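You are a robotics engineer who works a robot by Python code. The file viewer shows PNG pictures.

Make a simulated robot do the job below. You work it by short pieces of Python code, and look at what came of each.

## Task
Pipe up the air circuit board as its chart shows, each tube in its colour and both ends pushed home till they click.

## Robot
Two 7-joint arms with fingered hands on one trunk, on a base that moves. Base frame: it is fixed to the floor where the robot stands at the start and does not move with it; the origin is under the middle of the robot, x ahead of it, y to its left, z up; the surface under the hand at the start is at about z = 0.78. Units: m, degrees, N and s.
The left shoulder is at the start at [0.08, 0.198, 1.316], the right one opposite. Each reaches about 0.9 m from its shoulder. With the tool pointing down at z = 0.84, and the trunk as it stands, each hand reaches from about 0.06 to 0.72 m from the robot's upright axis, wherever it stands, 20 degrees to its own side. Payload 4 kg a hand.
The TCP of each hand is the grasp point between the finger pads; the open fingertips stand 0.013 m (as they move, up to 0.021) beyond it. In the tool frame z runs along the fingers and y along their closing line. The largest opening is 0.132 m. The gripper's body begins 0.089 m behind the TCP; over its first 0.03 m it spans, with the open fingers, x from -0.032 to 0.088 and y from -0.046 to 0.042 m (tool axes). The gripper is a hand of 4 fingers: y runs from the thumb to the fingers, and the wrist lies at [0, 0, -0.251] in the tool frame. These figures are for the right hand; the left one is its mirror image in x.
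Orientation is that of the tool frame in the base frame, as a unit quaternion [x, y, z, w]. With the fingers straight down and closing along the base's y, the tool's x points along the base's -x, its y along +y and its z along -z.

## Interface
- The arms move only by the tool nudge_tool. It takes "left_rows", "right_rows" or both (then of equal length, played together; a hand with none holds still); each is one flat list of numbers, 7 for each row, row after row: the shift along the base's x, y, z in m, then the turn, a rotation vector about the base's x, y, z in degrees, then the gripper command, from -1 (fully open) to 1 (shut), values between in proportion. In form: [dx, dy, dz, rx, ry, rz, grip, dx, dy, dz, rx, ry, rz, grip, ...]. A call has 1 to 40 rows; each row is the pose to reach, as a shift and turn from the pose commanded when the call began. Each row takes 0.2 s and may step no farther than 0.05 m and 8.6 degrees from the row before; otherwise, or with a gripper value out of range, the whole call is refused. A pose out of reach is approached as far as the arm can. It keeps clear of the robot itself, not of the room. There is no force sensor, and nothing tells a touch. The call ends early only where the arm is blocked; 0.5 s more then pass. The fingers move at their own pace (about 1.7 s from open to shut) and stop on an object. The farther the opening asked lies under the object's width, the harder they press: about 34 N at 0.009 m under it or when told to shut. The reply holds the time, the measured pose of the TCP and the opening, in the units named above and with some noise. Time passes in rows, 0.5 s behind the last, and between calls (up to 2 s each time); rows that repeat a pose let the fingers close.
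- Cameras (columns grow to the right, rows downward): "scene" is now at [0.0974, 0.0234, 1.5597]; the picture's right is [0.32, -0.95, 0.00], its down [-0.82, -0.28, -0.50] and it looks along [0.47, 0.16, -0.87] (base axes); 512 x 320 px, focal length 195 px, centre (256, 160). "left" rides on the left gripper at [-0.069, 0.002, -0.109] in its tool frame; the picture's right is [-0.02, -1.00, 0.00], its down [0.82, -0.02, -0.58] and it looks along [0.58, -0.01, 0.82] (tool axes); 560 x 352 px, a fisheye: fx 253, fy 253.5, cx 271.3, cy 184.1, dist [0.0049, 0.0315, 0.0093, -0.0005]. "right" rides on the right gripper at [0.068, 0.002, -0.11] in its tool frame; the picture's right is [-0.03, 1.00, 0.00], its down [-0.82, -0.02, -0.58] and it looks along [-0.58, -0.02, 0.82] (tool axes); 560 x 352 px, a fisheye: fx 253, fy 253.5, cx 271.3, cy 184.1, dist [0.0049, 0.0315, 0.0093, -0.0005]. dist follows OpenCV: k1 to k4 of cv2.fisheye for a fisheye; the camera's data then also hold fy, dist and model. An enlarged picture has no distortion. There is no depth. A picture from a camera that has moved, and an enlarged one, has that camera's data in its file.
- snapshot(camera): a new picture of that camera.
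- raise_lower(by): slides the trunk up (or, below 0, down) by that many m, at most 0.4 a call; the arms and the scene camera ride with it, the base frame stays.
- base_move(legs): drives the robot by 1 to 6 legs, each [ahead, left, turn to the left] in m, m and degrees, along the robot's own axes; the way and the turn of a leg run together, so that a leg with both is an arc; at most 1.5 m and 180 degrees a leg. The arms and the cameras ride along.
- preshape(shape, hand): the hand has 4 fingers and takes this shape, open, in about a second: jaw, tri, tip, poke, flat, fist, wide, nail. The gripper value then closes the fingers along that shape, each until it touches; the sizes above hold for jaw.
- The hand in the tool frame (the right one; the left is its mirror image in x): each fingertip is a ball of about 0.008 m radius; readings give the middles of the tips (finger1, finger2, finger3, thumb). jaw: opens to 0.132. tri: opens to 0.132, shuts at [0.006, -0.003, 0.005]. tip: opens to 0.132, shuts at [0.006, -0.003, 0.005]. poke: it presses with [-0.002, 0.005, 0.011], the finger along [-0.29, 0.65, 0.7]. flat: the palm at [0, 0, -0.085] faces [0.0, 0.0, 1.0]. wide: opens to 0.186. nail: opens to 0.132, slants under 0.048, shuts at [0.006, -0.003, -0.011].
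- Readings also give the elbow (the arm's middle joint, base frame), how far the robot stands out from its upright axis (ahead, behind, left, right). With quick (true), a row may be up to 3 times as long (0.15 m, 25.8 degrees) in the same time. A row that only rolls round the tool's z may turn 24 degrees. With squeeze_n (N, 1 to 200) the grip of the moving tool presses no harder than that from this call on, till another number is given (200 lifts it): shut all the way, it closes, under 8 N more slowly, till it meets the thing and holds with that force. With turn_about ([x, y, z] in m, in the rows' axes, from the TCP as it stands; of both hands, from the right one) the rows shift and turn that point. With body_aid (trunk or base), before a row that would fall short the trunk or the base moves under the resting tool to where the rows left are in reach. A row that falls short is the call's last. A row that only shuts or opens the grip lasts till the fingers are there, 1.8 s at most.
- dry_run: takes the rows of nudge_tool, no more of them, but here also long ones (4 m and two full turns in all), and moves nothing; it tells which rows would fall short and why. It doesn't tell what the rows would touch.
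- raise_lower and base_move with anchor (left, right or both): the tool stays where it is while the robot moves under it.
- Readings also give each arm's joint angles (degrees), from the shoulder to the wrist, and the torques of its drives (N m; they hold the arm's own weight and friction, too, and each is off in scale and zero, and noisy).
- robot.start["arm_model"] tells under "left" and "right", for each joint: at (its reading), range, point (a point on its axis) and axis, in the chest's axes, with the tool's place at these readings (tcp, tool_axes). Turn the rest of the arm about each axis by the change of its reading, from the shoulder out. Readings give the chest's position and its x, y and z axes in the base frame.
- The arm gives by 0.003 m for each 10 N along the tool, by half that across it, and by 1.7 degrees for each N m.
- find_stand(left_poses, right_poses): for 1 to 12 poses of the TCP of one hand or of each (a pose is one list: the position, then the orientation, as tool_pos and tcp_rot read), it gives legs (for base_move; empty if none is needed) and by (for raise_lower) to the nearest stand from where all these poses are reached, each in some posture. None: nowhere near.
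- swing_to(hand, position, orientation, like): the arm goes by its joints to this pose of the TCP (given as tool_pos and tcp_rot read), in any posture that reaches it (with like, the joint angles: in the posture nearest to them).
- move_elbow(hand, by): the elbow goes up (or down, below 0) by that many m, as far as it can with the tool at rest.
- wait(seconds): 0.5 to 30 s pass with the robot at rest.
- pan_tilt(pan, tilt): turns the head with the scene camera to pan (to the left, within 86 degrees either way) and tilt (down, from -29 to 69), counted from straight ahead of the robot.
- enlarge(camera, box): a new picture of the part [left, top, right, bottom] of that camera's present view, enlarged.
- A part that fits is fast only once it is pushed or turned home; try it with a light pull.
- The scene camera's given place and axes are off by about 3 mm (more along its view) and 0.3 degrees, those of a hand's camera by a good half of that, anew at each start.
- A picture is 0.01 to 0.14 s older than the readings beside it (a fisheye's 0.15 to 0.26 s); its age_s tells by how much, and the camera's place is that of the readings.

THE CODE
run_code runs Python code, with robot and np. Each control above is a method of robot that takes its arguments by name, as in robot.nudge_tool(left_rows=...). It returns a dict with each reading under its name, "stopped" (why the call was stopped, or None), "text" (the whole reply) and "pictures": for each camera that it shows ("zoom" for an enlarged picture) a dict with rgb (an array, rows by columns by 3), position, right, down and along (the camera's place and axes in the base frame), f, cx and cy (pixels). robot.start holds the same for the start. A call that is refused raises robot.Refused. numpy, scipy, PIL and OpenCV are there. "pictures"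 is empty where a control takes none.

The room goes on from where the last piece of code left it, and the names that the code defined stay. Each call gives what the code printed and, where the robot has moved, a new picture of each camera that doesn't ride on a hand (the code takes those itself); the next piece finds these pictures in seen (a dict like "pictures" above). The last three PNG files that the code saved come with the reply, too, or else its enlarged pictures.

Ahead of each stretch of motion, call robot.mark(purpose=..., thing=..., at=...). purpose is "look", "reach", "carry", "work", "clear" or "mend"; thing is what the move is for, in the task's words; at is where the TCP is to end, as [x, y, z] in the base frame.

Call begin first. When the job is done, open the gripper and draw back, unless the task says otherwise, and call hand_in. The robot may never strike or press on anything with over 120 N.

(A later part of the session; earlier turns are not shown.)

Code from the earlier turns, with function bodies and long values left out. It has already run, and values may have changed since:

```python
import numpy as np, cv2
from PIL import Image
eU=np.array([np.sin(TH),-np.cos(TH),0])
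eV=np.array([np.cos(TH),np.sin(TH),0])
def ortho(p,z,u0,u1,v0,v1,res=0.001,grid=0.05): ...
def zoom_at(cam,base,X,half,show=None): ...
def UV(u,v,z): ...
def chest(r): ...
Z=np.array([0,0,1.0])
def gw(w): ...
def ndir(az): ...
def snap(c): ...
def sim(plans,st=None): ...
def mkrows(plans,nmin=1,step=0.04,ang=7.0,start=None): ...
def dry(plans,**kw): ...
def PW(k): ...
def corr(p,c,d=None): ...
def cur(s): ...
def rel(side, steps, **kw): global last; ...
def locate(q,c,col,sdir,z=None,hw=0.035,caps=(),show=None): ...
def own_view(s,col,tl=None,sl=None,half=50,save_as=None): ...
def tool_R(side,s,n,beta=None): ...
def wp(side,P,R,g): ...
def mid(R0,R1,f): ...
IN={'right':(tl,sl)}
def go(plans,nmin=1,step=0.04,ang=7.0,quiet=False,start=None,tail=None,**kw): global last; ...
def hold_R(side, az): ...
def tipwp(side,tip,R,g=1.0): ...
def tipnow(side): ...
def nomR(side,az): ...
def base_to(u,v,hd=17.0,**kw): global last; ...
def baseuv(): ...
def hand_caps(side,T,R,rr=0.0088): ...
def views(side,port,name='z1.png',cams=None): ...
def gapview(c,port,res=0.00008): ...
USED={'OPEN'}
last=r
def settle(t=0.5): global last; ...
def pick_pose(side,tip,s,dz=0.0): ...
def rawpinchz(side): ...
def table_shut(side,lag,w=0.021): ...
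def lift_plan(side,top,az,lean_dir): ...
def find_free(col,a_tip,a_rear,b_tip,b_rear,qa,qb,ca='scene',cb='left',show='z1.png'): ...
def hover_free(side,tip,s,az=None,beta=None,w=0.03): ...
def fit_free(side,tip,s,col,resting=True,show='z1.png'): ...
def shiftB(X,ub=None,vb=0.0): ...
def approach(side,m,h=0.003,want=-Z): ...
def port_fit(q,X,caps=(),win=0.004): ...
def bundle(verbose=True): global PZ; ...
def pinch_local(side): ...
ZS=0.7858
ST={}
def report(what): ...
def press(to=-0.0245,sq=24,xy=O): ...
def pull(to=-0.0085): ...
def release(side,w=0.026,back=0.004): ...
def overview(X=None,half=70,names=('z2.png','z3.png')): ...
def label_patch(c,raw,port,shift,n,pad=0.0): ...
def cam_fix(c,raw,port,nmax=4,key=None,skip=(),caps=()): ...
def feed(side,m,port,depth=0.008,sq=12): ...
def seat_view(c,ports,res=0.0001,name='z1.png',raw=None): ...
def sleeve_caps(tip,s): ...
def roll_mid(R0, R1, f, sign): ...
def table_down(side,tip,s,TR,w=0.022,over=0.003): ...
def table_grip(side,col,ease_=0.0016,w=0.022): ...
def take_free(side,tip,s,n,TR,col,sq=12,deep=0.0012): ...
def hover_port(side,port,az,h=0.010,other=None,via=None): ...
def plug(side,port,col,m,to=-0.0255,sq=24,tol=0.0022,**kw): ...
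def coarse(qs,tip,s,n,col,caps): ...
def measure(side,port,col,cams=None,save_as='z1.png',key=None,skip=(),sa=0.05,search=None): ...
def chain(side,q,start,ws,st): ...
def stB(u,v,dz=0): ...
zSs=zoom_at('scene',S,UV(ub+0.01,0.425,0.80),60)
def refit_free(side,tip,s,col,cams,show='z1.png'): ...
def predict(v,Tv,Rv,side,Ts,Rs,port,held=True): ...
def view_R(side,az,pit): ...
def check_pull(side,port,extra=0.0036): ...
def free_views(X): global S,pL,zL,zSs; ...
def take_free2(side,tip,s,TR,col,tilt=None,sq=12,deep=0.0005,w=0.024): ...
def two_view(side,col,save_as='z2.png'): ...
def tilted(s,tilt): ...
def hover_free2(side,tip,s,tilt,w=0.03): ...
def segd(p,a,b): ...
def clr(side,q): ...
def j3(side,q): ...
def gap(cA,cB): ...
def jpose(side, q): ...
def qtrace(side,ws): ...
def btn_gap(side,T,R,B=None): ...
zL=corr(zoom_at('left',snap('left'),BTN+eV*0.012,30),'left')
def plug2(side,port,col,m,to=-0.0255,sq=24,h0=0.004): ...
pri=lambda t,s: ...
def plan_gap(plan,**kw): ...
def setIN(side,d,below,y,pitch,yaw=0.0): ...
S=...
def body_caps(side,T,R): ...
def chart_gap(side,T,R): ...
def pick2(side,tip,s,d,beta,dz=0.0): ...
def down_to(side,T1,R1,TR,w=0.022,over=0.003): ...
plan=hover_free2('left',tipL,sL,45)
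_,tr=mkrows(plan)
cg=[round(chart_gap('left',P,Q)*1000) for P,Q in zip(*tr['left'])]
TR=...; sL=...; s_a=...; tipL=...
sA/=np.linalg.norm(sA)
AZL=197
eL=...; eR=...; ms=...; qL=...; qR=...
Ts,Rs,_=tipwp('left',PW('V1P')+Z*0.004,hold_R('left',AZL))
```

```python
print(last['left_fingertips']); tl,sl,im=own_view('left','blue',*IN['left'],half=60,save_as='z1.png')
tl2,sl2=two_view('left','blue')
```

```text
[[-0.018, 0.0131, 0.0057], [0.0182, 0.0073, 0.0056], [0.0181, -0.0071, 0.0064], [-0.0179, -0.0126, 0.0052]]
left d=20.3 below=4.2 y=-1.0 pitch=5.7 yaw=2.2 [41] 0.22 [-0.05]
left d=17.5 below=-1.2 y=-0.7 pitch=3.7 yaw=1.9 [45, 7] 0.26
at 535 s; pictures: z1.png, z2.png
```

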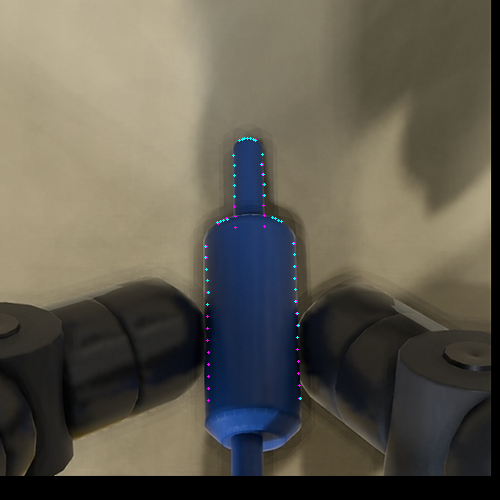

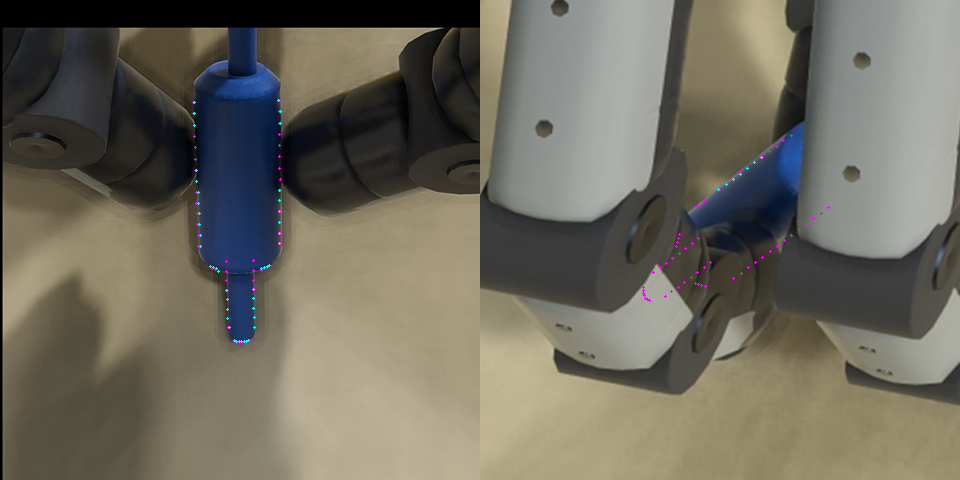

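```python
setIN('left',17.8,-1.0,-0.5,3.7,1.5)
UB,VB=0.19,-0.05; st,d=stB(UB,VB)
wL=[tipwp('left',tipnow('left')+Z*0.045+eU*0.005,mid(cur('left')[1],hold_R('left',AZL),0.35)),tipwp('left',UV(0.325,0.44,0.885)-d,hold_R('left',AZL))]
wR=[tipwp('right',UV(0.39,0.358,0.92)-d,view_R('right',-101,4))]
plan={'left':wL,'right':wR}
robot.mark(purpose='carry',thing='blue tube to V1 P',at=list(tipwp('left',PW('V1P')+Z*0.01,hold_R('left',AZL))[0].round(3)))
assert dry(plan,step=0.025,ang=6); r=go(plan,step=0.025,ang=6); print(last['left_fingertips'])
if not r['stopped']:
    base_to(UB,VB); print(baseuv(),last['left_fingertips'],last['right_fingertips'])
    overview(UV(0.38,0.45,0.92),70)
```

```text
11 rows: every row is in reach
t 537.9 stopped None base [0.0357, -0.0222, 16.9] chest z 1.234
  left uv [0.1764 0.5217 0.9339] w 0.0031 q [-26.0, -9.0, 57.8, 74.7, 63.1, -110.7, -91.5]
  right uv [0.2301 0.4255 0.9342] w 0.0023 q [-14.6, -44.7, 38.1, 137.2, 128.6, 107.9, 73.5]
[[-0.0178, 0.011, 0.005], [0.0175, 0.005, 0.0039], [0.0184, -0.0055, 0.0042], [-0.018, -0.0105, 0.0052]]
t 543.7 stopped None base [0.0139, -0.1946, 17.1] chest z 1.2334
  left uv [0.3363 0.4446 0.9331] w 0.0031 q [-26.0, -8.9, 57.8, 74.5, 63.1, -110.7, -91.5]
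  right uv [0.3899 0.3497 0.9346] w 0.0023 q [-14.6, -44.7, 38.0, 137.2, 128.8, 107.7, 73.5]
[ 0.18895432 -0.04856579] [[-0.0178, 0.011, 0.005], [0.0175, 0.005, 0.0039], [0.0184, -0.0055, 0.0042], [-0.018, -0.0105, 0.0052]] [[0.0179, 0.005, -0.0101], [-0.0179, 0.012, -0.011], [-0.0184, -0.0108, -0.0114], [0.0174, -0.0077, -0.0112]]
at 544 s; pictures: scene, z2.png, z3.png
```

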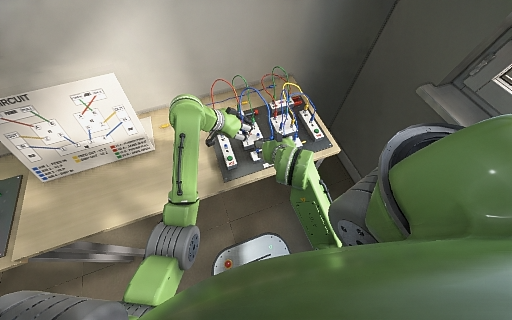

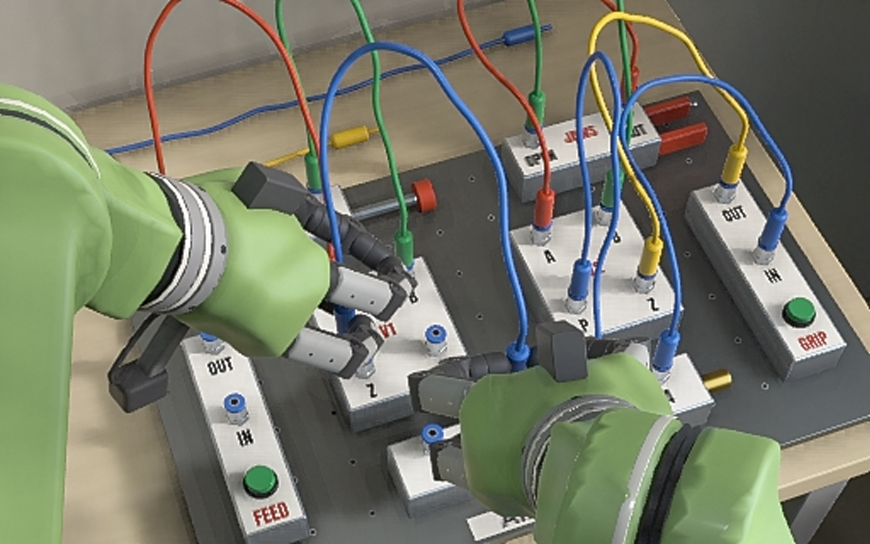

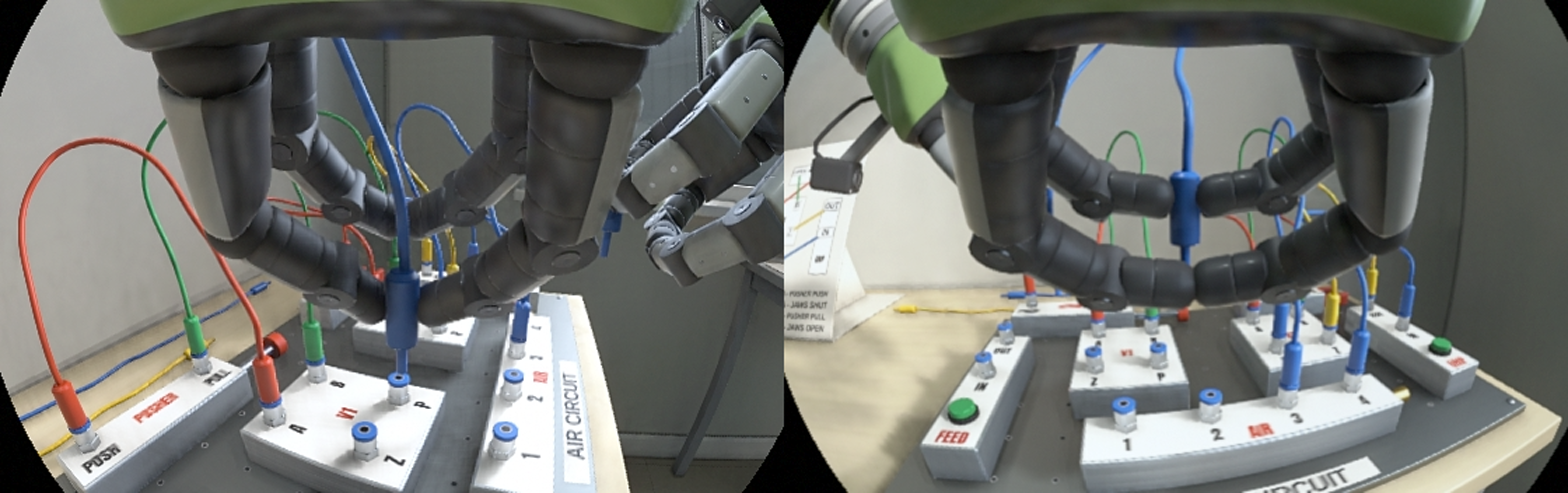

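```python
hover_port('left','V1P',AZL,h=0.010)
m=measure('left','V1P','blue',key='v',sa=0.05)
```

```text
6 rows: every row is in reach
right marks ['V1P', 'V1Z', 'AIR2', 'AIR1'] shift [-0.3  0.   0.2] res [0.0, 0.07, 0.03, 0.03] 
left marks ['V1P', 'AIR2'] shift [-0.2  0.4 -0.6] res [0.0, 0.12] 
  left d=16.3 below=-3.5 y=0.7 pitch=2.3 yaw=-0.1 [43, 31] 0.42 [ 0.02 -0.27]
  tip-port mm (u,v,z) [-3.43  0.76 12.18] tilt deg (u,v) [0.8 2.1]
at 546 s; pictures: scene, z1.png
```

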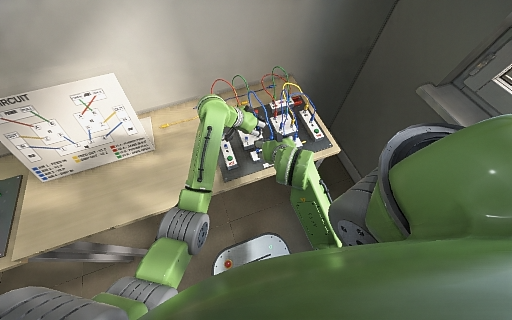

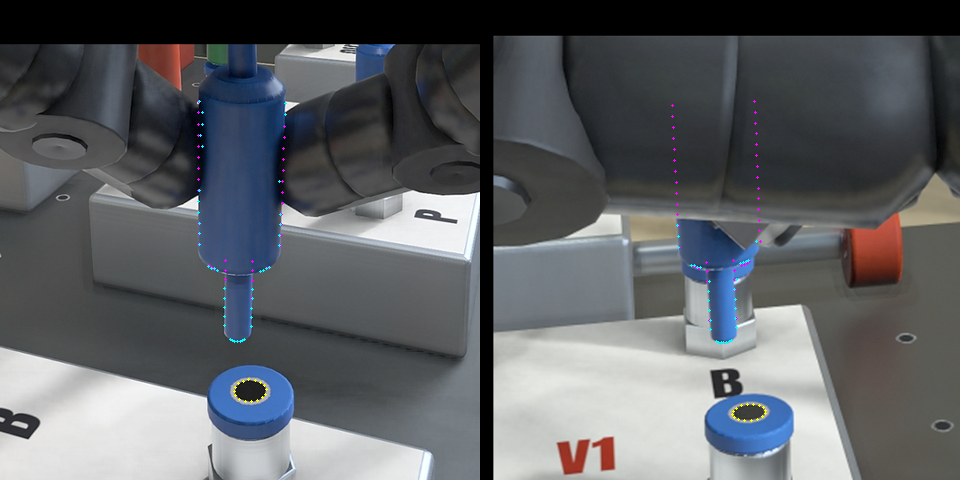

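```python
approach('left',m,h=0.004); m=measure('left','V1P','blue',sa=0.01); off=np.linalg.norm((m['tip']-m['X'])[:2])
if off<0.0022:
    h,F=feed('left',m,'V1P',depth=0.0125); views('left','V1P','z2.png')
```

```text
right marks ['V1P', 'V1Z', 'AIR2', 'AIR1'] shift [-0.3  0.   0.1] res [0.0, 0.07, 0.04, 0.03] 
left marks ['V1P', 'AIR2'] shift [-0.6 -0.4 -0.9] res [0.01, 0.06] 
  left d=16.2 below=-3.9 y=0.7 pitch=1.5 yaw=0.0 [42, 32] 0.39 [-0.06 -0.54]
  tip-port mm (u,v,z) [0.61 1.09 3.93] tilt deg (u,v) [0.9 0.2]
fed tip -8.7 mm (commanded -12.5) drift [-2.3 -1.1] force [-2.6 -0.9 -5. ] tips [0.0103, 0.005, -0.0055, -0.0093] None
at 549 s; pictures: scene, z1.png, z2.png
```

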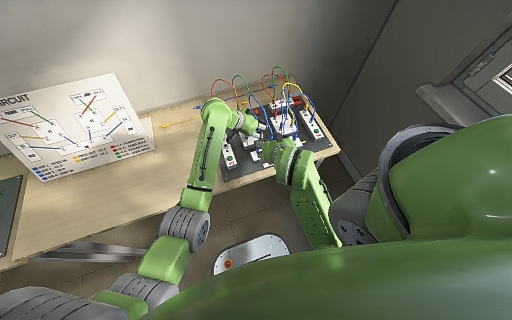

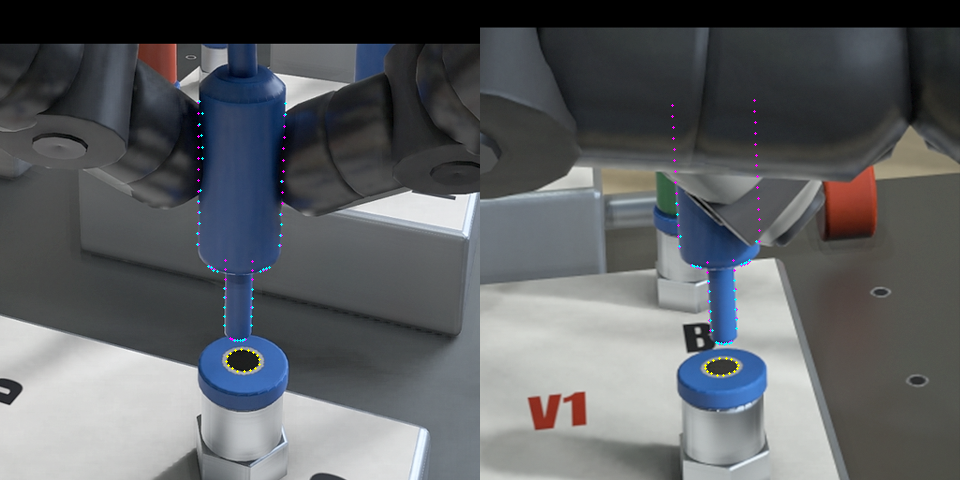

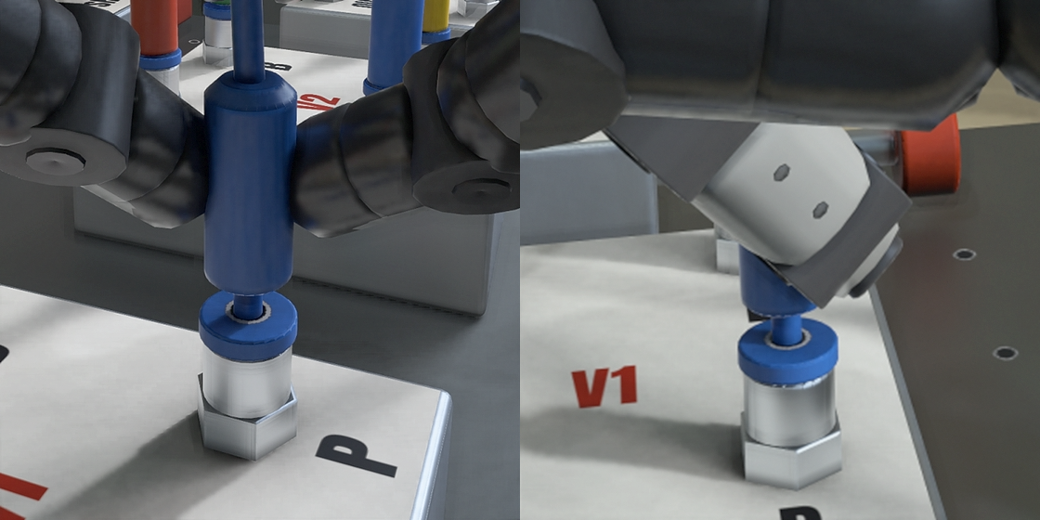

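```python
robot.mark(purpose='work',thing='blue tube end into V1 P',at=list((cur('left')[0]-Z*0.005).round(3)))
sh=ndir(AZL)*0.0034+Z*0.005
rel('left',[(Z*0.0035,1.0),(Z*0.0035,gw(0.018)),(sh*0.9,gw(0.018)),(sh,gw(0.018)),(sh,1.0)],squeeze_n=14); tp=[t[1] for t in last['left_fingertips']]; print('tips',tp)
ST.update(T0=cur('left')[0].copy(),h0=-0.0087,cmd=-0.0087); report('gripped'); views('left','V1P','z1.png')
if tp[0]-tp[3]>0.020:
    press(-0.025,22); settle(); report('settled'); views('left','V1P','z2.png')
```

```text
tips [0.0117, 0.0058, -0.0063, -0.0114]
gripped tip -8.7 mm (commanded -8.7) drift [0. 0.] force [-0.2  0.2  0.3] tips [0.0117, 0.0058, -0.0063, -0.0114] None
pressed tip -16.3 mm (commanded -25.0) drift [0.9 0.1] force [-2.5 -0.3 -9.6] tips [0.0111, 0.0045, -0.0045, -0.009] None
settled tip -16.3 mm (commanded -25.0) drift [0.9 0. ] force [ -2.1   0.4 -10. ] tips [0.0111, 0.0045, -0.0045, -0.009] None
at 554 s; pictures: scene, z1.png, z2.png
```

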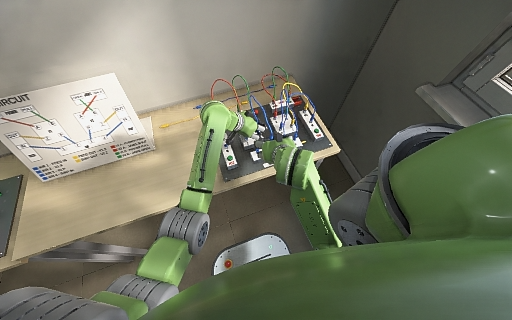

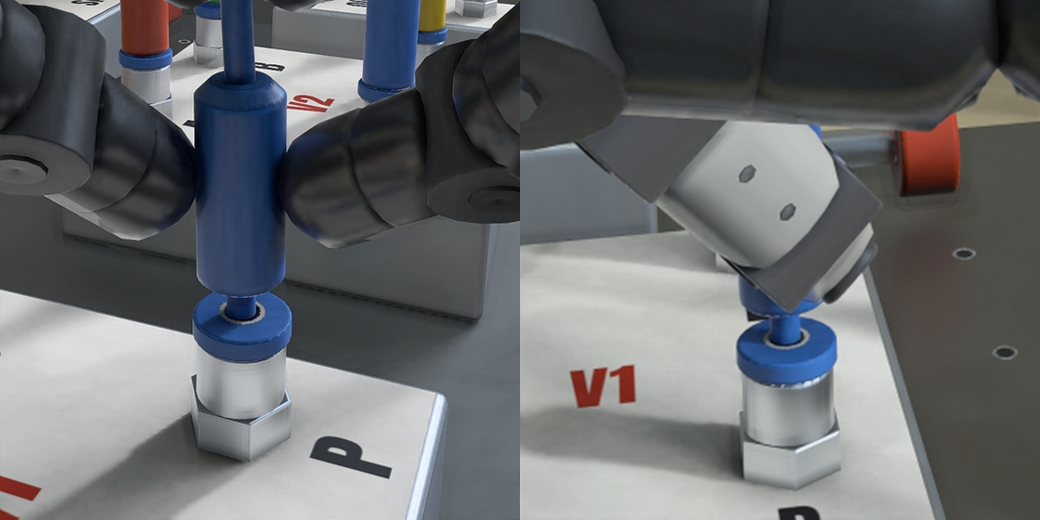

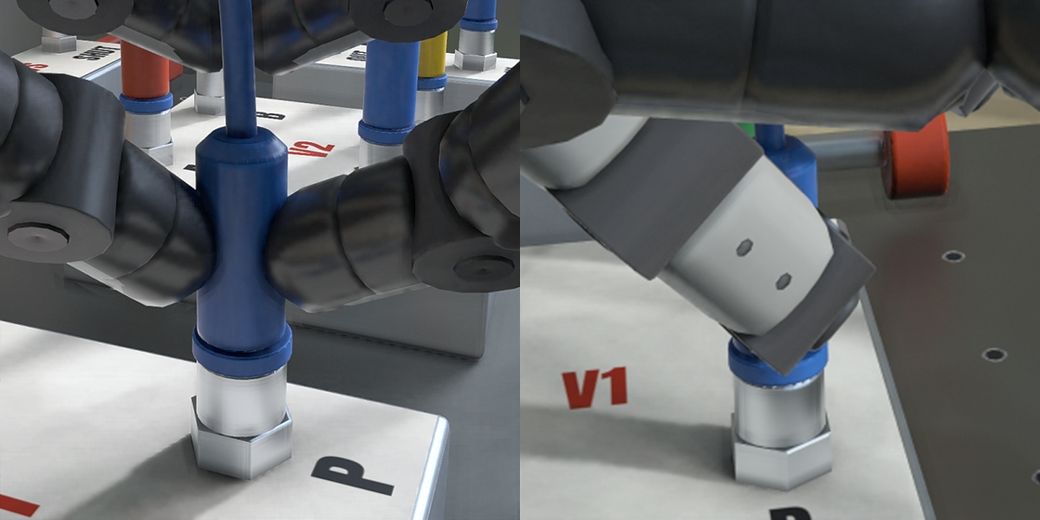

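```python
print(check_pull('left','V1P',0.0056))
```

```text
pulled tip -14.7 mm (commanded -10.7) drift [-0.4  0.4] force [2.8 0.6 7.5] tips [0.0114, 0.0045, -0.0045, -0.0094] None
held tip -12.7 mm (commanded -10.7) drift [ 0.5 -0.5] force [4.2 1.5 8.3] tips [0.0114, 0.0045, -0.0045, -0.0094] None
True
at 556 s; pictures: scene, z3.png
```

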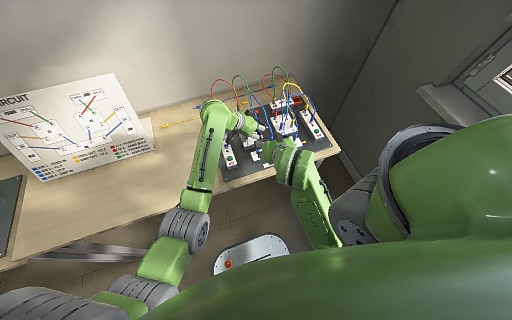

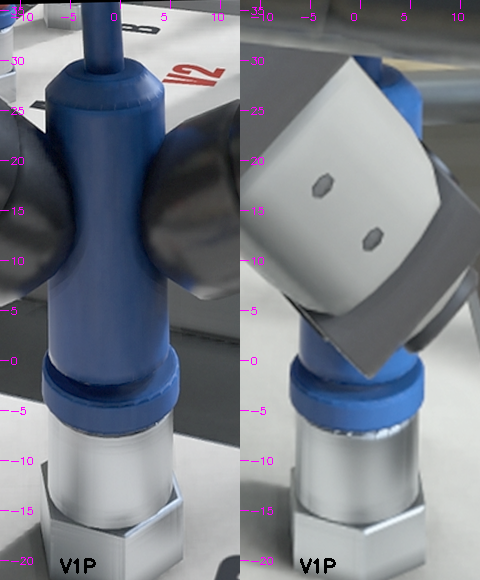

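```python
robot.mark(purpose='work',thing='blue tube end into V1 P',at=list((cur('left')[0]-Z*0.003).round(3)))
press(-0.0275,26); settle(); report('settled')
Image.fromarray(np.hstack(seat_view('left',['V1P'],name=None)+seat_view('right',['V1P'],name=None))).save('z2.png')
pull(-0.0135); settle(); report('held')
Image.fromarray(np.hstack(seat_view('left',['V1P'],name=None)+seat_view('right',['V1P'],name=None))).save('z3.png')
```

```text
pressed tip -16.4 mm (commanded -27.5) drift [-1.2  0.3] force [ -2.2   2.4 -12.7] tips [0.0107, 0.0051, -0.0045, -0.0093] None
settled tip -16.4 mm (commanded -27.5) drift [-1.2  0.2] force [ -2.2   2.3 -12.9] tips [0.0107, 0.0051, -0.0045, -0.0093] None
pulled tip -14.7 mm (commanded -13.5) drift [-0.7  0.7] force [2.6 1.3 3.6] tips [0.0109, 0.0051, -0.0045, -0.0093] None
held tip -14.5 mm (commanded -13.5) drift [-0.5  0.7] force [3.9 2.4 4.4] tips [0.0109, 0.0051, -0.0045, -0.0093] None
at 559 s; pictures: scene, z2.png, z3.png
```

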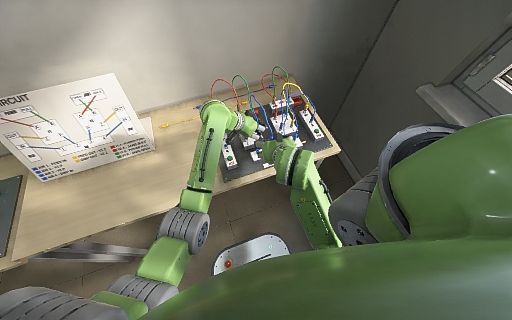

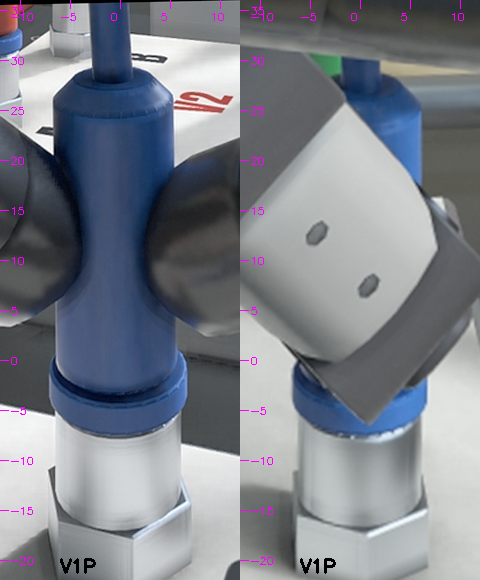

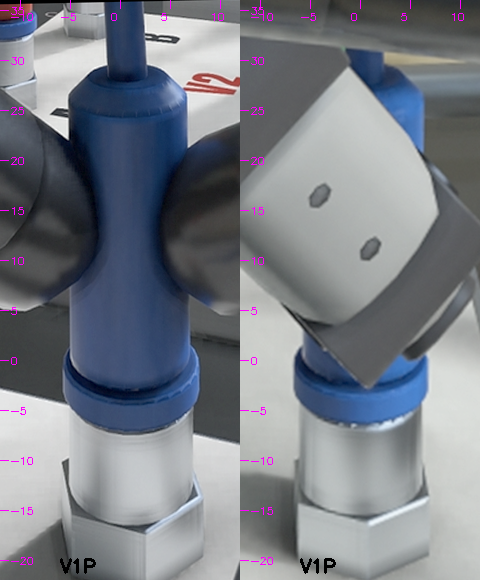

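```python
USED.add('V1P')
robot.mark(purpose='clear',thing='blue tube end in V1 P',at=list(wp('left',UV(0.265,0.385,0.89),nomR('left',185),0)[0].round(3)))
release('left',0.026,0.004)
Image.fromarray(np.hstack(seat_view('left',['V1P'],name=None)+seat_view('right',['V1P','V1B','AIR3'],name=None))).save('z3.png')
Rl=cur('left')[1]
wL=[wp('left',PW('V1P')+ndir(AZL)*0.06+Z*0.038,Rl,gw(0.03)),wp('left',UV(0.265,0.39,0.895),nomR('left',183),gw(0.042))]
Rh=hold_R('right',-110); wR=[tipwp('right',PW('AIR2')+Z*0.05-eV*0.04-eU*0.012,Rh),tipwp('right',PW('AIR2')+Z*0.024,Rh)]
plan={'left':wL,'right':wR}; g=plan_gap(plan,step=0.02,ang=6); print(g, qtrace('right',wR)[-1].round())
Ts,Rs,_=tipwp('right',PW('AIR2')+Z*0.004,Rh); print(predict('left',*wL[-1][:2],'right',Ts,Rs,'AIR2',False))
```

```text
[0.047 0.04  0.032 0.026 0.018 0.014 0.016 0.029 0.037 0.041] [-12. -37.  37. 122. 128. 104.  83.]
... ... x.. xxx xxx px [268. 147.] dist 0.284 az -177 el 25
at 561 s; pictures: scene, z3.png
```

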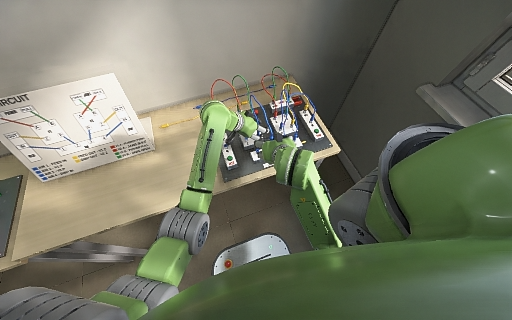

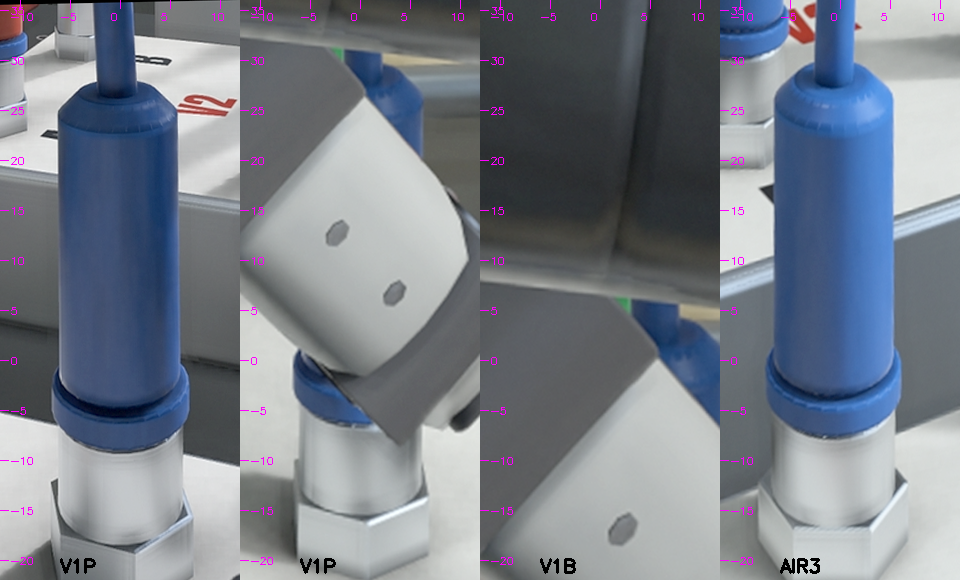

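```python
wR=[tipwp('right',PW('AIR2')+Z*0.042-eV*0.046-eU*0.006,Rh),tipwp('right',PW('AIR2')+Z*0.024,Rh)]
wL=[wp('left',PW('V1P')+ndir(AZL)*0.06+Z*0.038,Rl,gw(0.03)),wp('left',UV(0.295,0.43,0.885),nomR('left',188),gw(0.036)),wp('left',UV(0.265,0.39,0.892),nomR('left',183),gw(0.042))]
plan={'left':wL,'right':wR}; g=plan_gap(plan,step=0.02,ang=6); print(g)
robot.mark(purpose='carry',thing='blue tube to AIR 2',at=list(wR[-1][0].round(3)))
assert g.min()>0.013 and dry(plan,step=0.02,ang=6); go(plan,step=0.02,ang=6); settle()
m=measure('right','AIR2','blue',key='w',sa=0.015)
```

```text
[0.047 0.042 0.035 0.034 0.031 0.028 0.025 0.032 0.038 0.04 ]
10 rows: every row is in reach
t 563.9 stopped None base [0.014, -0.1944, 17.1] chest z 1.2334
  left uv [0.2745 0.3917 0.911 ] w 0.0414 q [-18.6, -19.2, 64.1, 76.3, 80.7, -127.4, -98.3]
  right uv [0.4068 0.3883 0.8713] w 0.0023 q [-11.6, -35.2, 32.9, 125.0, 127.9, 104.6, 82.1]
right marks ['AIR2', 'AIR1', 'V1Z', 'FIN'] shift [-0.1 -0.   0.6] res [0.01, 0.03, 0.13, 0.16] 
left marks ['AIR2', 'AIR1', 'V1Z', 'FIN'] shift [1.1 0.9 0.1] res [0.03, 0.13, 0.58, 0.89] 
  right d=18.6 below=0.9 y=0.5 pitch=6.7 yaw=0.2 [25, 19] 0.56 [-1.75  1.42]
  tip-port mm (u,v,z) [-1.59 -6.48 25.3 ] tilt deg (u,v) [-2.2 -5.6]
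at 564 s; pictures: scene, z1.png
```

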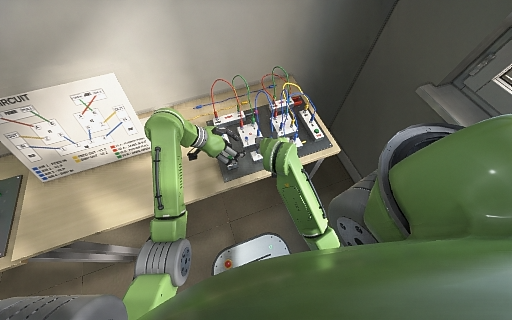

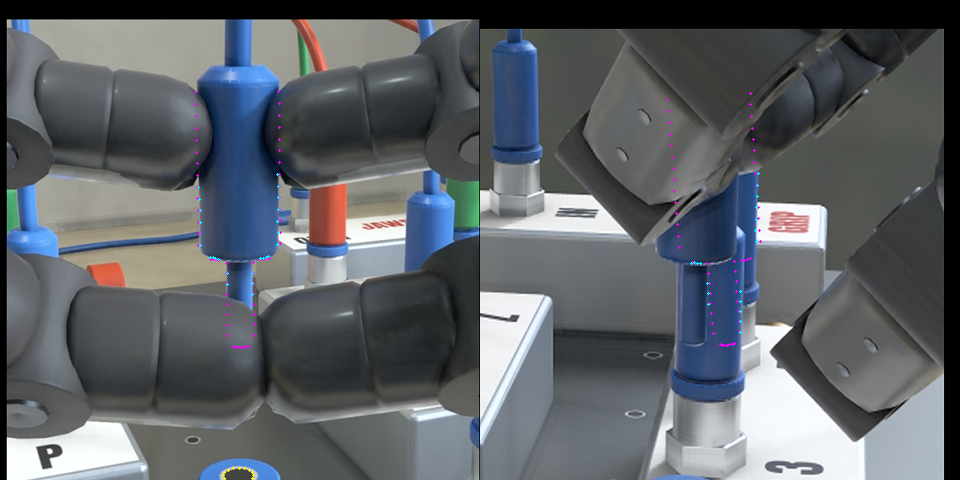

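```python
setIN('right',19.8,3.2,0.5,0.5); m=measure('right','AIR2','blue',sa=0.004)
```

```text
right marks ['AIR2', 'AIR1', 'V1Z', 'FIN'] shift [-0.1 -0.   0.7] res [0.01, 0.04, 0.13, 0.16] 
left marks ['AIR2', 'AIR1', 'V1Z', 'FIN'] shift [1.1 0.9 0.1] res [0.03, 0.13, 0.58, 0.89] 
  right d=19.2 below=3.3 y=0.5 pitch=0.4 yaw=0.2 [26, 33] 0.37 [-0.53  0.24]
  tip-port mm (u,v,z) [ 0.46 -0.96 24.59] tilt deg (u,v) [-0.1  0.4]
at 564 s; pictures: z1.png
```

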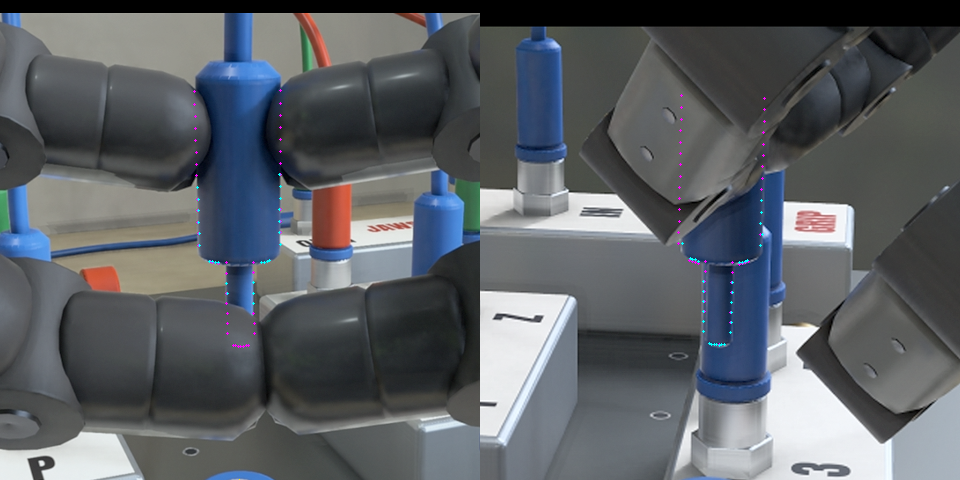

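```python
approach('right',m,h=0.004); m=measure('right','AIR2','blue',sa=0.004)
```

```text
right marks ['AIR1', 'FIN', 'FOUT'] shift [0.3 0.4 1.3] res [0.05, 0.26, 0.4] label: match 0.98, sideways 0.0 mm, along -0.3
left marks ['AIR2', 'AIR1', 'V1Z', 'FIN'] shift [1.1 1.  0.1] res [0.03, 0.11, 0.58, 0.91] 
  right d=19.1 below=3.1 y=0.5 pitch=0.8 yaw=0.4 [26, 31] 0.35 [-0.66 -0.66]
  tip-port mm (u,v,z) [-0.57 -0.07  4.21] tilt deg (u,v) [-0.4 -0.5]
at 566 s; pictures: scene, z1.png
```

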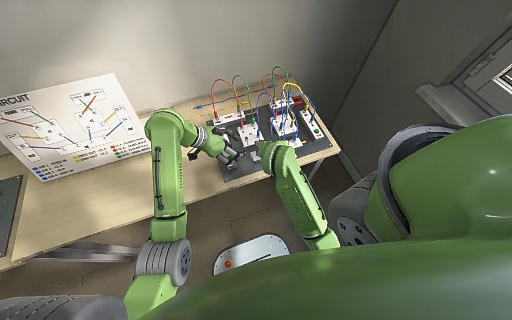

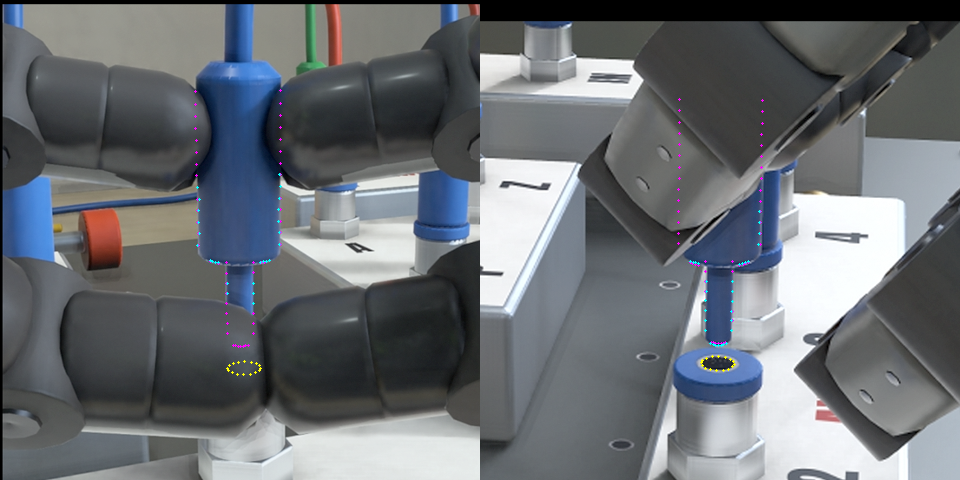

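```python
h,F=feed('right',m,'AIR2')
if h<-0.0028:
    press(-0.0255,26); settle(); report('settled')
views('right','AIR2','z2.png')
```

```text
fed tip -5.5 mm (commanded -8.0) drift [ 2.2 -0.2] force [-0.3 -1.5 -4.2] tips [0.005, 0.0124, -0.0113, -0.0075] None
pressed tip -17.4 mm (commanded -25.5) drift [0.9 2. ] force [ -2.8  -2.4 -14.8] tips [0.0026, 0.0124, -0.0113, -0.0056] None
settled tip -17.4 mm (commanded -25.5) drift [0.8 2.1] force [ -2.6  -2.2 -15.4] tips [0.0026, 0.0124, -0.0113, -0.0056] None
at 569 s; pictures: scene, z2.png
```

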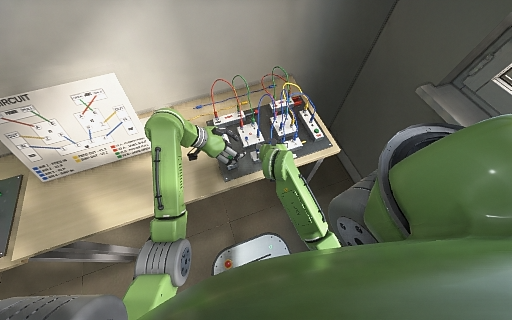

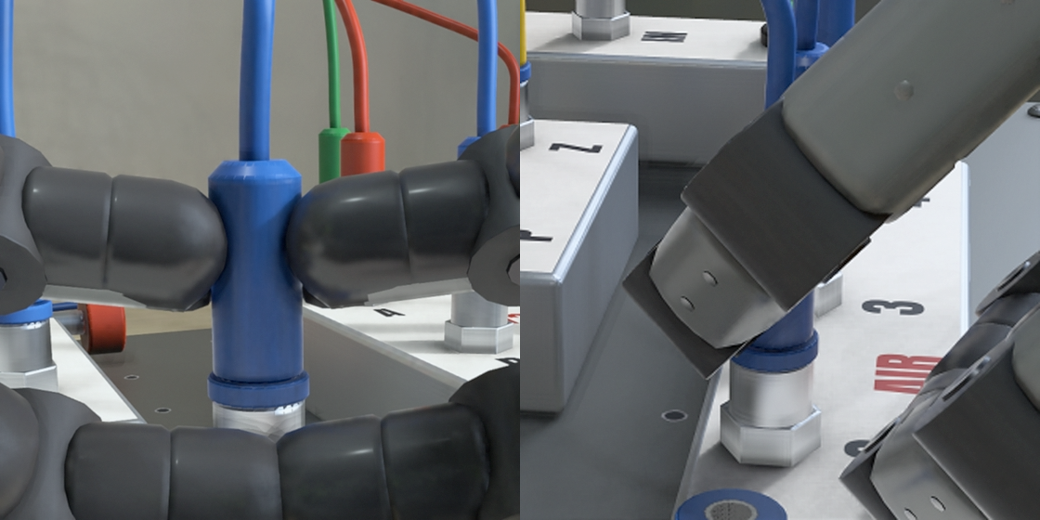

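```python
print(check_pull('right','AIR2',0.0028))
```

```text
pulled tip -13.1 mm (commanded -14.6) drift [2.  0.8] force [-1.3 -0.8  2. ] tips [0.0026, 0.0112, -0.0114, -0.0056] None
held tip -13.0 mm (commanded -14.6) drift [2.1 0.8] force [ 0.1 -0.3  4. ] tips [0.0026, 0.0112, -0.0114, -0.0056] None
False
at 571 s; pictures: scene, z3.png
```

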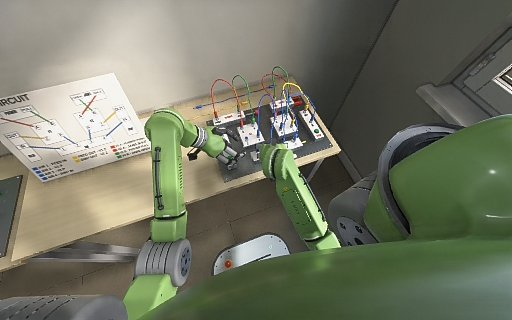

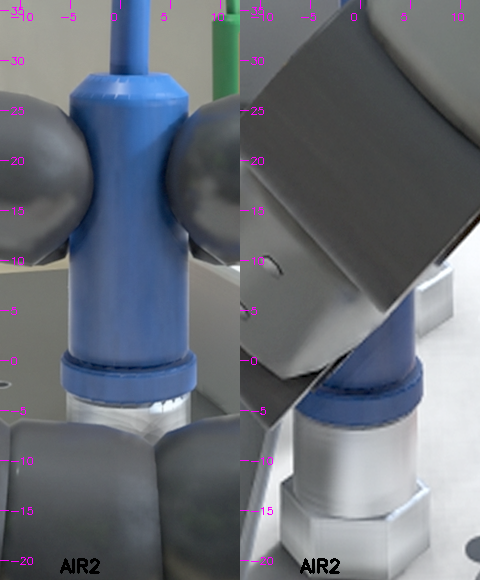

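```python
pull(ST['cmd']+0.0018); settle(); report('held')
Image.fromarray(np.hstack(seat_view('right',['AIR2'],name=None)+seat_view('left',['AIR2'],name=None))).save('z3.png')
```

```text
pulled tip -12.6 mm (commanded -12.8) drift [2.  0.7] force [ 0.6 -3.4  9.7] tips [0.0026, 0.0112, -0.0114, -0.0056] None
held tip -12.7 mm (commanded -12.8) drift [2.2 0.4] force [-0.1 -0.2  5.2] tips [0.0026, 0.0107, -0.0093, -0.0056] None
at 572 s; pictures: scene, z3.png
```

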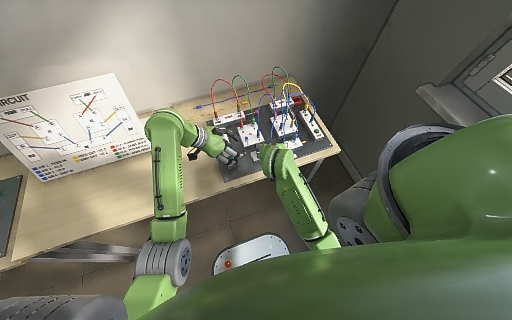

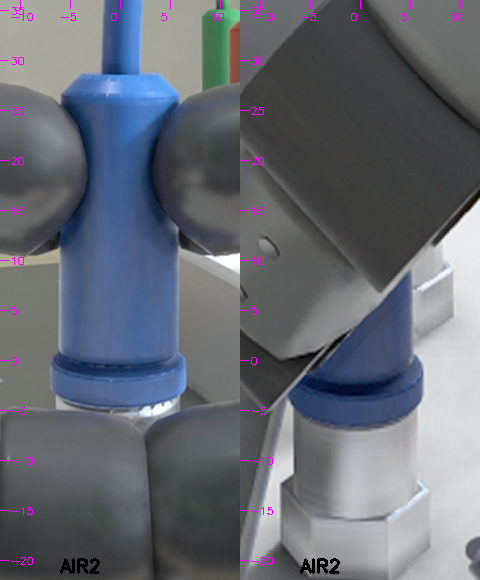

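```python
USED.add('AIR2')
Rr=cur('right')[1]; X=PW('AIR2')
wR=[wp('right',X+ndir(-110)*0.025+Z*0.042,Rr,gw(0.022)),wp('right',UV(0.375,0.355,0.915),Rr,gw(0.024))]
wL=[wp('left',UV(-0.04,0.375,0.91),nomR('left',200),gw(0.034))]
robot.mark(purpose='clear',thing='blue tube end in AIR 2',at=list(wR[-1][0].round(3)))
release('right',0.02,0.004)
S=snap('scene'); Image.fromarray(np.vstack([ortho(corr(zoom_at('scene',S,UV(u,0.72,ZS),60),'scene'),ZS,u-0.15,u+0.15,0.62,0.83,0.0004,0.02) for u in (0.12,0.42)])).save('z1.png')
qR,ms,eR=chain('right',last['right_joint angles'],cur('right'),wR,chest(last)); print(ms,qR.round())
qL,ms,eL=chain('left',last['left_joint angles'],cur('left'),wL,chest(last)); print(ms,qL.round())
def steep(P,az,beta): R=tool_R('right',ndir(az),Z,np.radians(beta)); return wp('right',P,R,0)
for u,v in [(-0.08,0.09),(-0.05,0.08),(-0.05,0.06)]:
    st,d=stB(u,v); W=steep(UV(0.034,0.694,0.789),0,88)
    ws=[wp('right',UV(0.08,0.62,0.87),mid(eR[1],W[1],0.8),0),steep(UV(0.034,0.694,0.81),0,88),W]
    q,ms,e=chain('right',qR,(eR[0]+d,eR[1]),ws,st); print(u,v,ms,q.round(),round(chart_gap('right',*W[:2])*1000))
    ws=[steep(UV(0.035,0.62,0.80),15,88),steep(UV(0.0,0.53,0.80),30,85),steep(UV(-0.08,0.47,0.80),25,85),steep(UV(-0.16,0.44,0.792),20,85)]
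    q,ms,e=chain('right',q,e,ws,st); print('  drag',ms,q.round(),[round(chart_gap('right',*w[:2])*1000) for w in ws],round(gap(body_caps('right',*e),body_caps('left',eL[0]+d,eL[1])),3),round(chart_gap('left',eL[0]+d,eL[1]),3))
    T1,R1=pick_pose('right',UV(0.10,0.665,ZS),ndir(40),0.0)
    q,ms,e=chain('right',q,e,[wp('right',UV(-0.03,0.52,0.85),mid(e[1],R1,0.5),0),(T1+Z*0.022,R1,0),(T1,R1,0)],st); print('  pick',ms,q.round(),round(chart_gap('right',T1,R1)*1000))
```

```text
Traceback (most recent call last):
  File "code262", line 7, in <module>
    S=snap('scene'); Image.fromarray(np.vstack([ortho(corr(zoom_at('scene',S,UV(u,0.72,ZS),60),'scene'),ZS,u-0.15,u+0.15,0.62,0.83,0.0004,0.02) for u in (0.12,0.42)])).save('z1.png')
                                     ~~~~~~~~~^^^^^^^^^^^^^^^^^^^^^^^^^^^^^^^^^^^^^^^^^^^^^^^^^^^^^^^^^^^^^^^^^^^^^^^^^^^^^^^^^^^^^^^^^^^^^^^^^^^^^^^^^^^^^^^^^^^^^^^^
ValueError: all the input array dimensions except for the concatenation axis must match exactly, but along dimension 1, the array at index 0 has size 751 and the array at index 1 has size 750
at 573 s; pictures: scene, 1879_zoom.png, 1880_zoom.png
```

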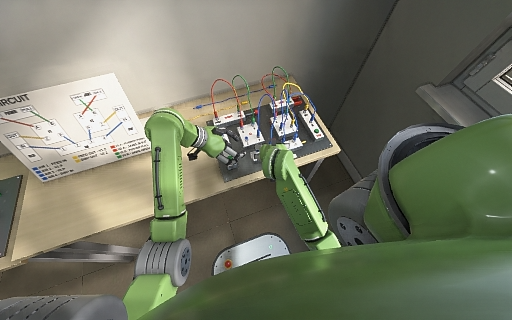

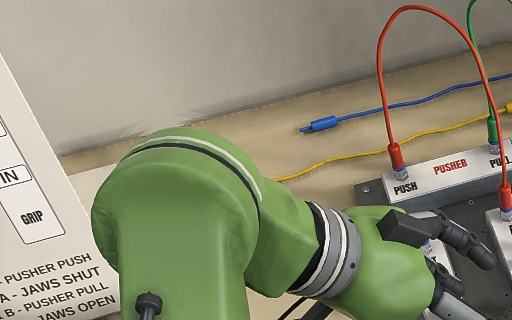

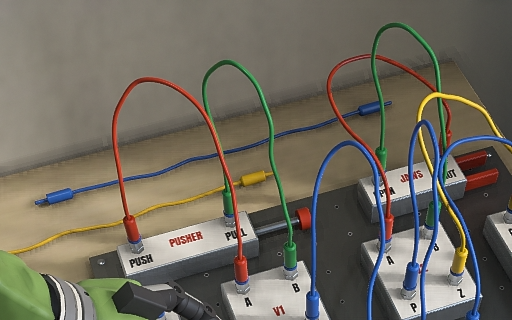

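```python
qR,ms,eR=chain('right',last['right_joint angles'],cur('right'),wR,chest(last)); print(ms,qR.round())
qL,ms,eL=chain('left',last['left_joint angles'],cur('left'),wL,chest(last)); print(ms,qL.round())
def steep(P,az,beta,g=0): R=tool_R('right',ndir(az),Z,np.radians(beta)); return wp('right',P,R,g)
for u,v in [(-0.08,0.09),(-0.05,0.08),(-0.05,0.05)]:
    st,d=stB(u,v); W=steep(UV(0.034,0.694,0.789),0,88)
    ws=[wp('right',UV(0.08,0.62,0.87),mid(eR[1],W[1],0.8),0),steep(UV(0.034,0.694,0.81),0,88),W]
    q,ms,e=chain('right',qR,(eR[0]+d,eR[1]),ws,st); print(u,v,ms,q.round(),round(chart_gap('right',*W[:2])*1000))
    ws=[steep(UV(0.035,0.62,0.80),15,88),steep(UV(0.0,0.53,0.80),30,85),steep(UV(-0.08,0.47,0.80),25,85),steep(UV(-0.16,0.44,0.792),20,85)]
    q,ms,e=chain('right',q,e,ws,st); print('  drag',ms,q.round(),[round(chart_gap('right',*w[:2])*1000) for w in ws],round(gap(body_caps('right',*e),body_caps('left',eL[0]+d,eL[1])),3),round(chart_gap('left',eL[0]+d,eL[1]),3))
    T1,R1=pick_pose('right',UV(0.10,0.665,ZS),ndir(40),0.0)
    q,ms,e=chain('right',q,e,[wp('right',UV(-0.03,0.52,0.85),mid(e[1],R1,0.5),0),(T1+Z*0.022,R1,0),(T1,R1,0)],st); print('  pick',ms,q.round(),round(chart_gap('right',T1,R1)*1000))
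```

```text
[23, 21, 20] [-25. -43.  41. 127. 116. 114.  86.]
[34, 30, 25, 21, 17, 12, 7, 2, 0, 0] [  32.  -35.   83.   70.  117. -164.  -95.]
-0.08 0.09 [21, 22, 24, 26, 29, 32, 32, 32, 30, 27, 25, 24, 23, 23, 25, 29, 33, 31, 30] [-10.  26.  27.  47. 134. 125. -36.] 18
  drag [32, 31, 27, 25, 24, 23, 21, 21, 21, 22, 23] [-47. -16.  60.  64. 120. 141. -31.] [31, 21, 60, 83] 0.062 0.088
  pick [22, 21, 20, 20, 21, 27, 35, 44, 53, 58, 60] [-27.  -4.  35.  69.  99. 103. -49.] 3
-0.05 0.08 [21, 22, 25, 27, 30, 33, 33, 33, 31, 28, 26, 24, 23, 24, 26, 30, 31, 29, 28] [-13.  32.  22.  44. 136. 122. -31.] 18
  drag [30, 33, 28, 25, 24, 23, 22, 22, 22, 23, 24] [-49.  -8.  55.  60. 121. 140. -28.] [31, 21, 60, 83] 0.031 0.096
  pick [23, 22, 21, 21, 22, 27, 35, 43, 52, 57, 59] [-30.   0.  35.  63.  98. 105. -46.] 3
-0.05 0.05 [21, 23, 25, 29, 32, 33, 32, 32, 31, 29, 27, 26, 25, 26, 29, 31, 28, 26, 24] [-12.  44.  11.  38. 140. 115. -28.] 18
  drag [27, 31, 31, 27, 25, 23, 23, 23, 23, 24, 25] [-46.  -2.  51.  58. 122. 139. -30.] [31, 21, 60, 83] 0.026 0.122
  pick [24, 23, 23, 23, 25, 30, 38, 47, 56, 56, 56] [-28.   7.  31.  58. 100. 102. -45.] 3
at 573 s; pictures: none, as the robot has not moved
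```

```python
wL=[wp('left',UV(-0.045,0.385,0.91),nomR('left',216),gw(0.034))]
plan={'right':wR,'left':wL}; sim(plan)
assert dry(plan,step=0.03,ang=6); r=go(plan,step=0.03,ang=6)
if not r['stopped']:
    robot.mark(purpose='reach',thing='yellow tube, left end',at=list(steep(UV(0.034,0.694,0.81),0,88)[0].round(3)))
    base_to(-0.07,0.08); print(baseuv())
    S=snap('scene'); q=corr(zoom_at('scene',S,UV(0.05,0.69,ZS),42),'scene')
    tipY,sY=locate(q,(0.034,0.694),'yellow',-eU,hw=0.03)
    Image.fromarray(ortho(q,0.781,-0.08,0.24,0.56,0.84,0.0004,0.02)).save('z1.png')
```

```text
right 10 [26, 25, 24, 23, 22, 22, 21, 21, 20, 20] [-25. -43.  41. 127. 116. 114.  86.]
left 10 [34, 31, 28, 25, 23, 20, 18, 16, 14, 14] [  32.  -32.   69.   88.  104. -150.  -91.]
13 rows: every row is in reach
t 577.0 stopped None base [0.014, -0.1944, 17.1] chest z 1.2336
  right uv [0.3718 0.3499 0.8967] w 0.0235 q [-24.4, -40.6, 37.3, 129.7, 115.3, 115.6, 84.9]
  left uv [-0.0368  0.3914  0.9237] w 0.0336 q [31.9, -39.4, 77.8, 83.0, 98.3, -144.5, -98.3]
t 579.2 stopped None base [0.0526, 0.0995, 17.2] chest z 1.234
  left uv [-0.2999  0.5184  0.9258] w 0.0336 q [31.9, -39.4, 78.0, 82.9, 98.4, -144.6, -98.2]
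  right uv [0.109  0.4782 0.8956] w 0.0235 q [-24.4, -40.7, 37.3, 129.7, 115.3, 115.6, 84.9]
[-0.07766798  0.08145364]
sleeve tip [0.0084 0.6924 0.7858] az -179.6 [59] 0.0 area 418
at 579 s; pictures: scene, z1.png
```

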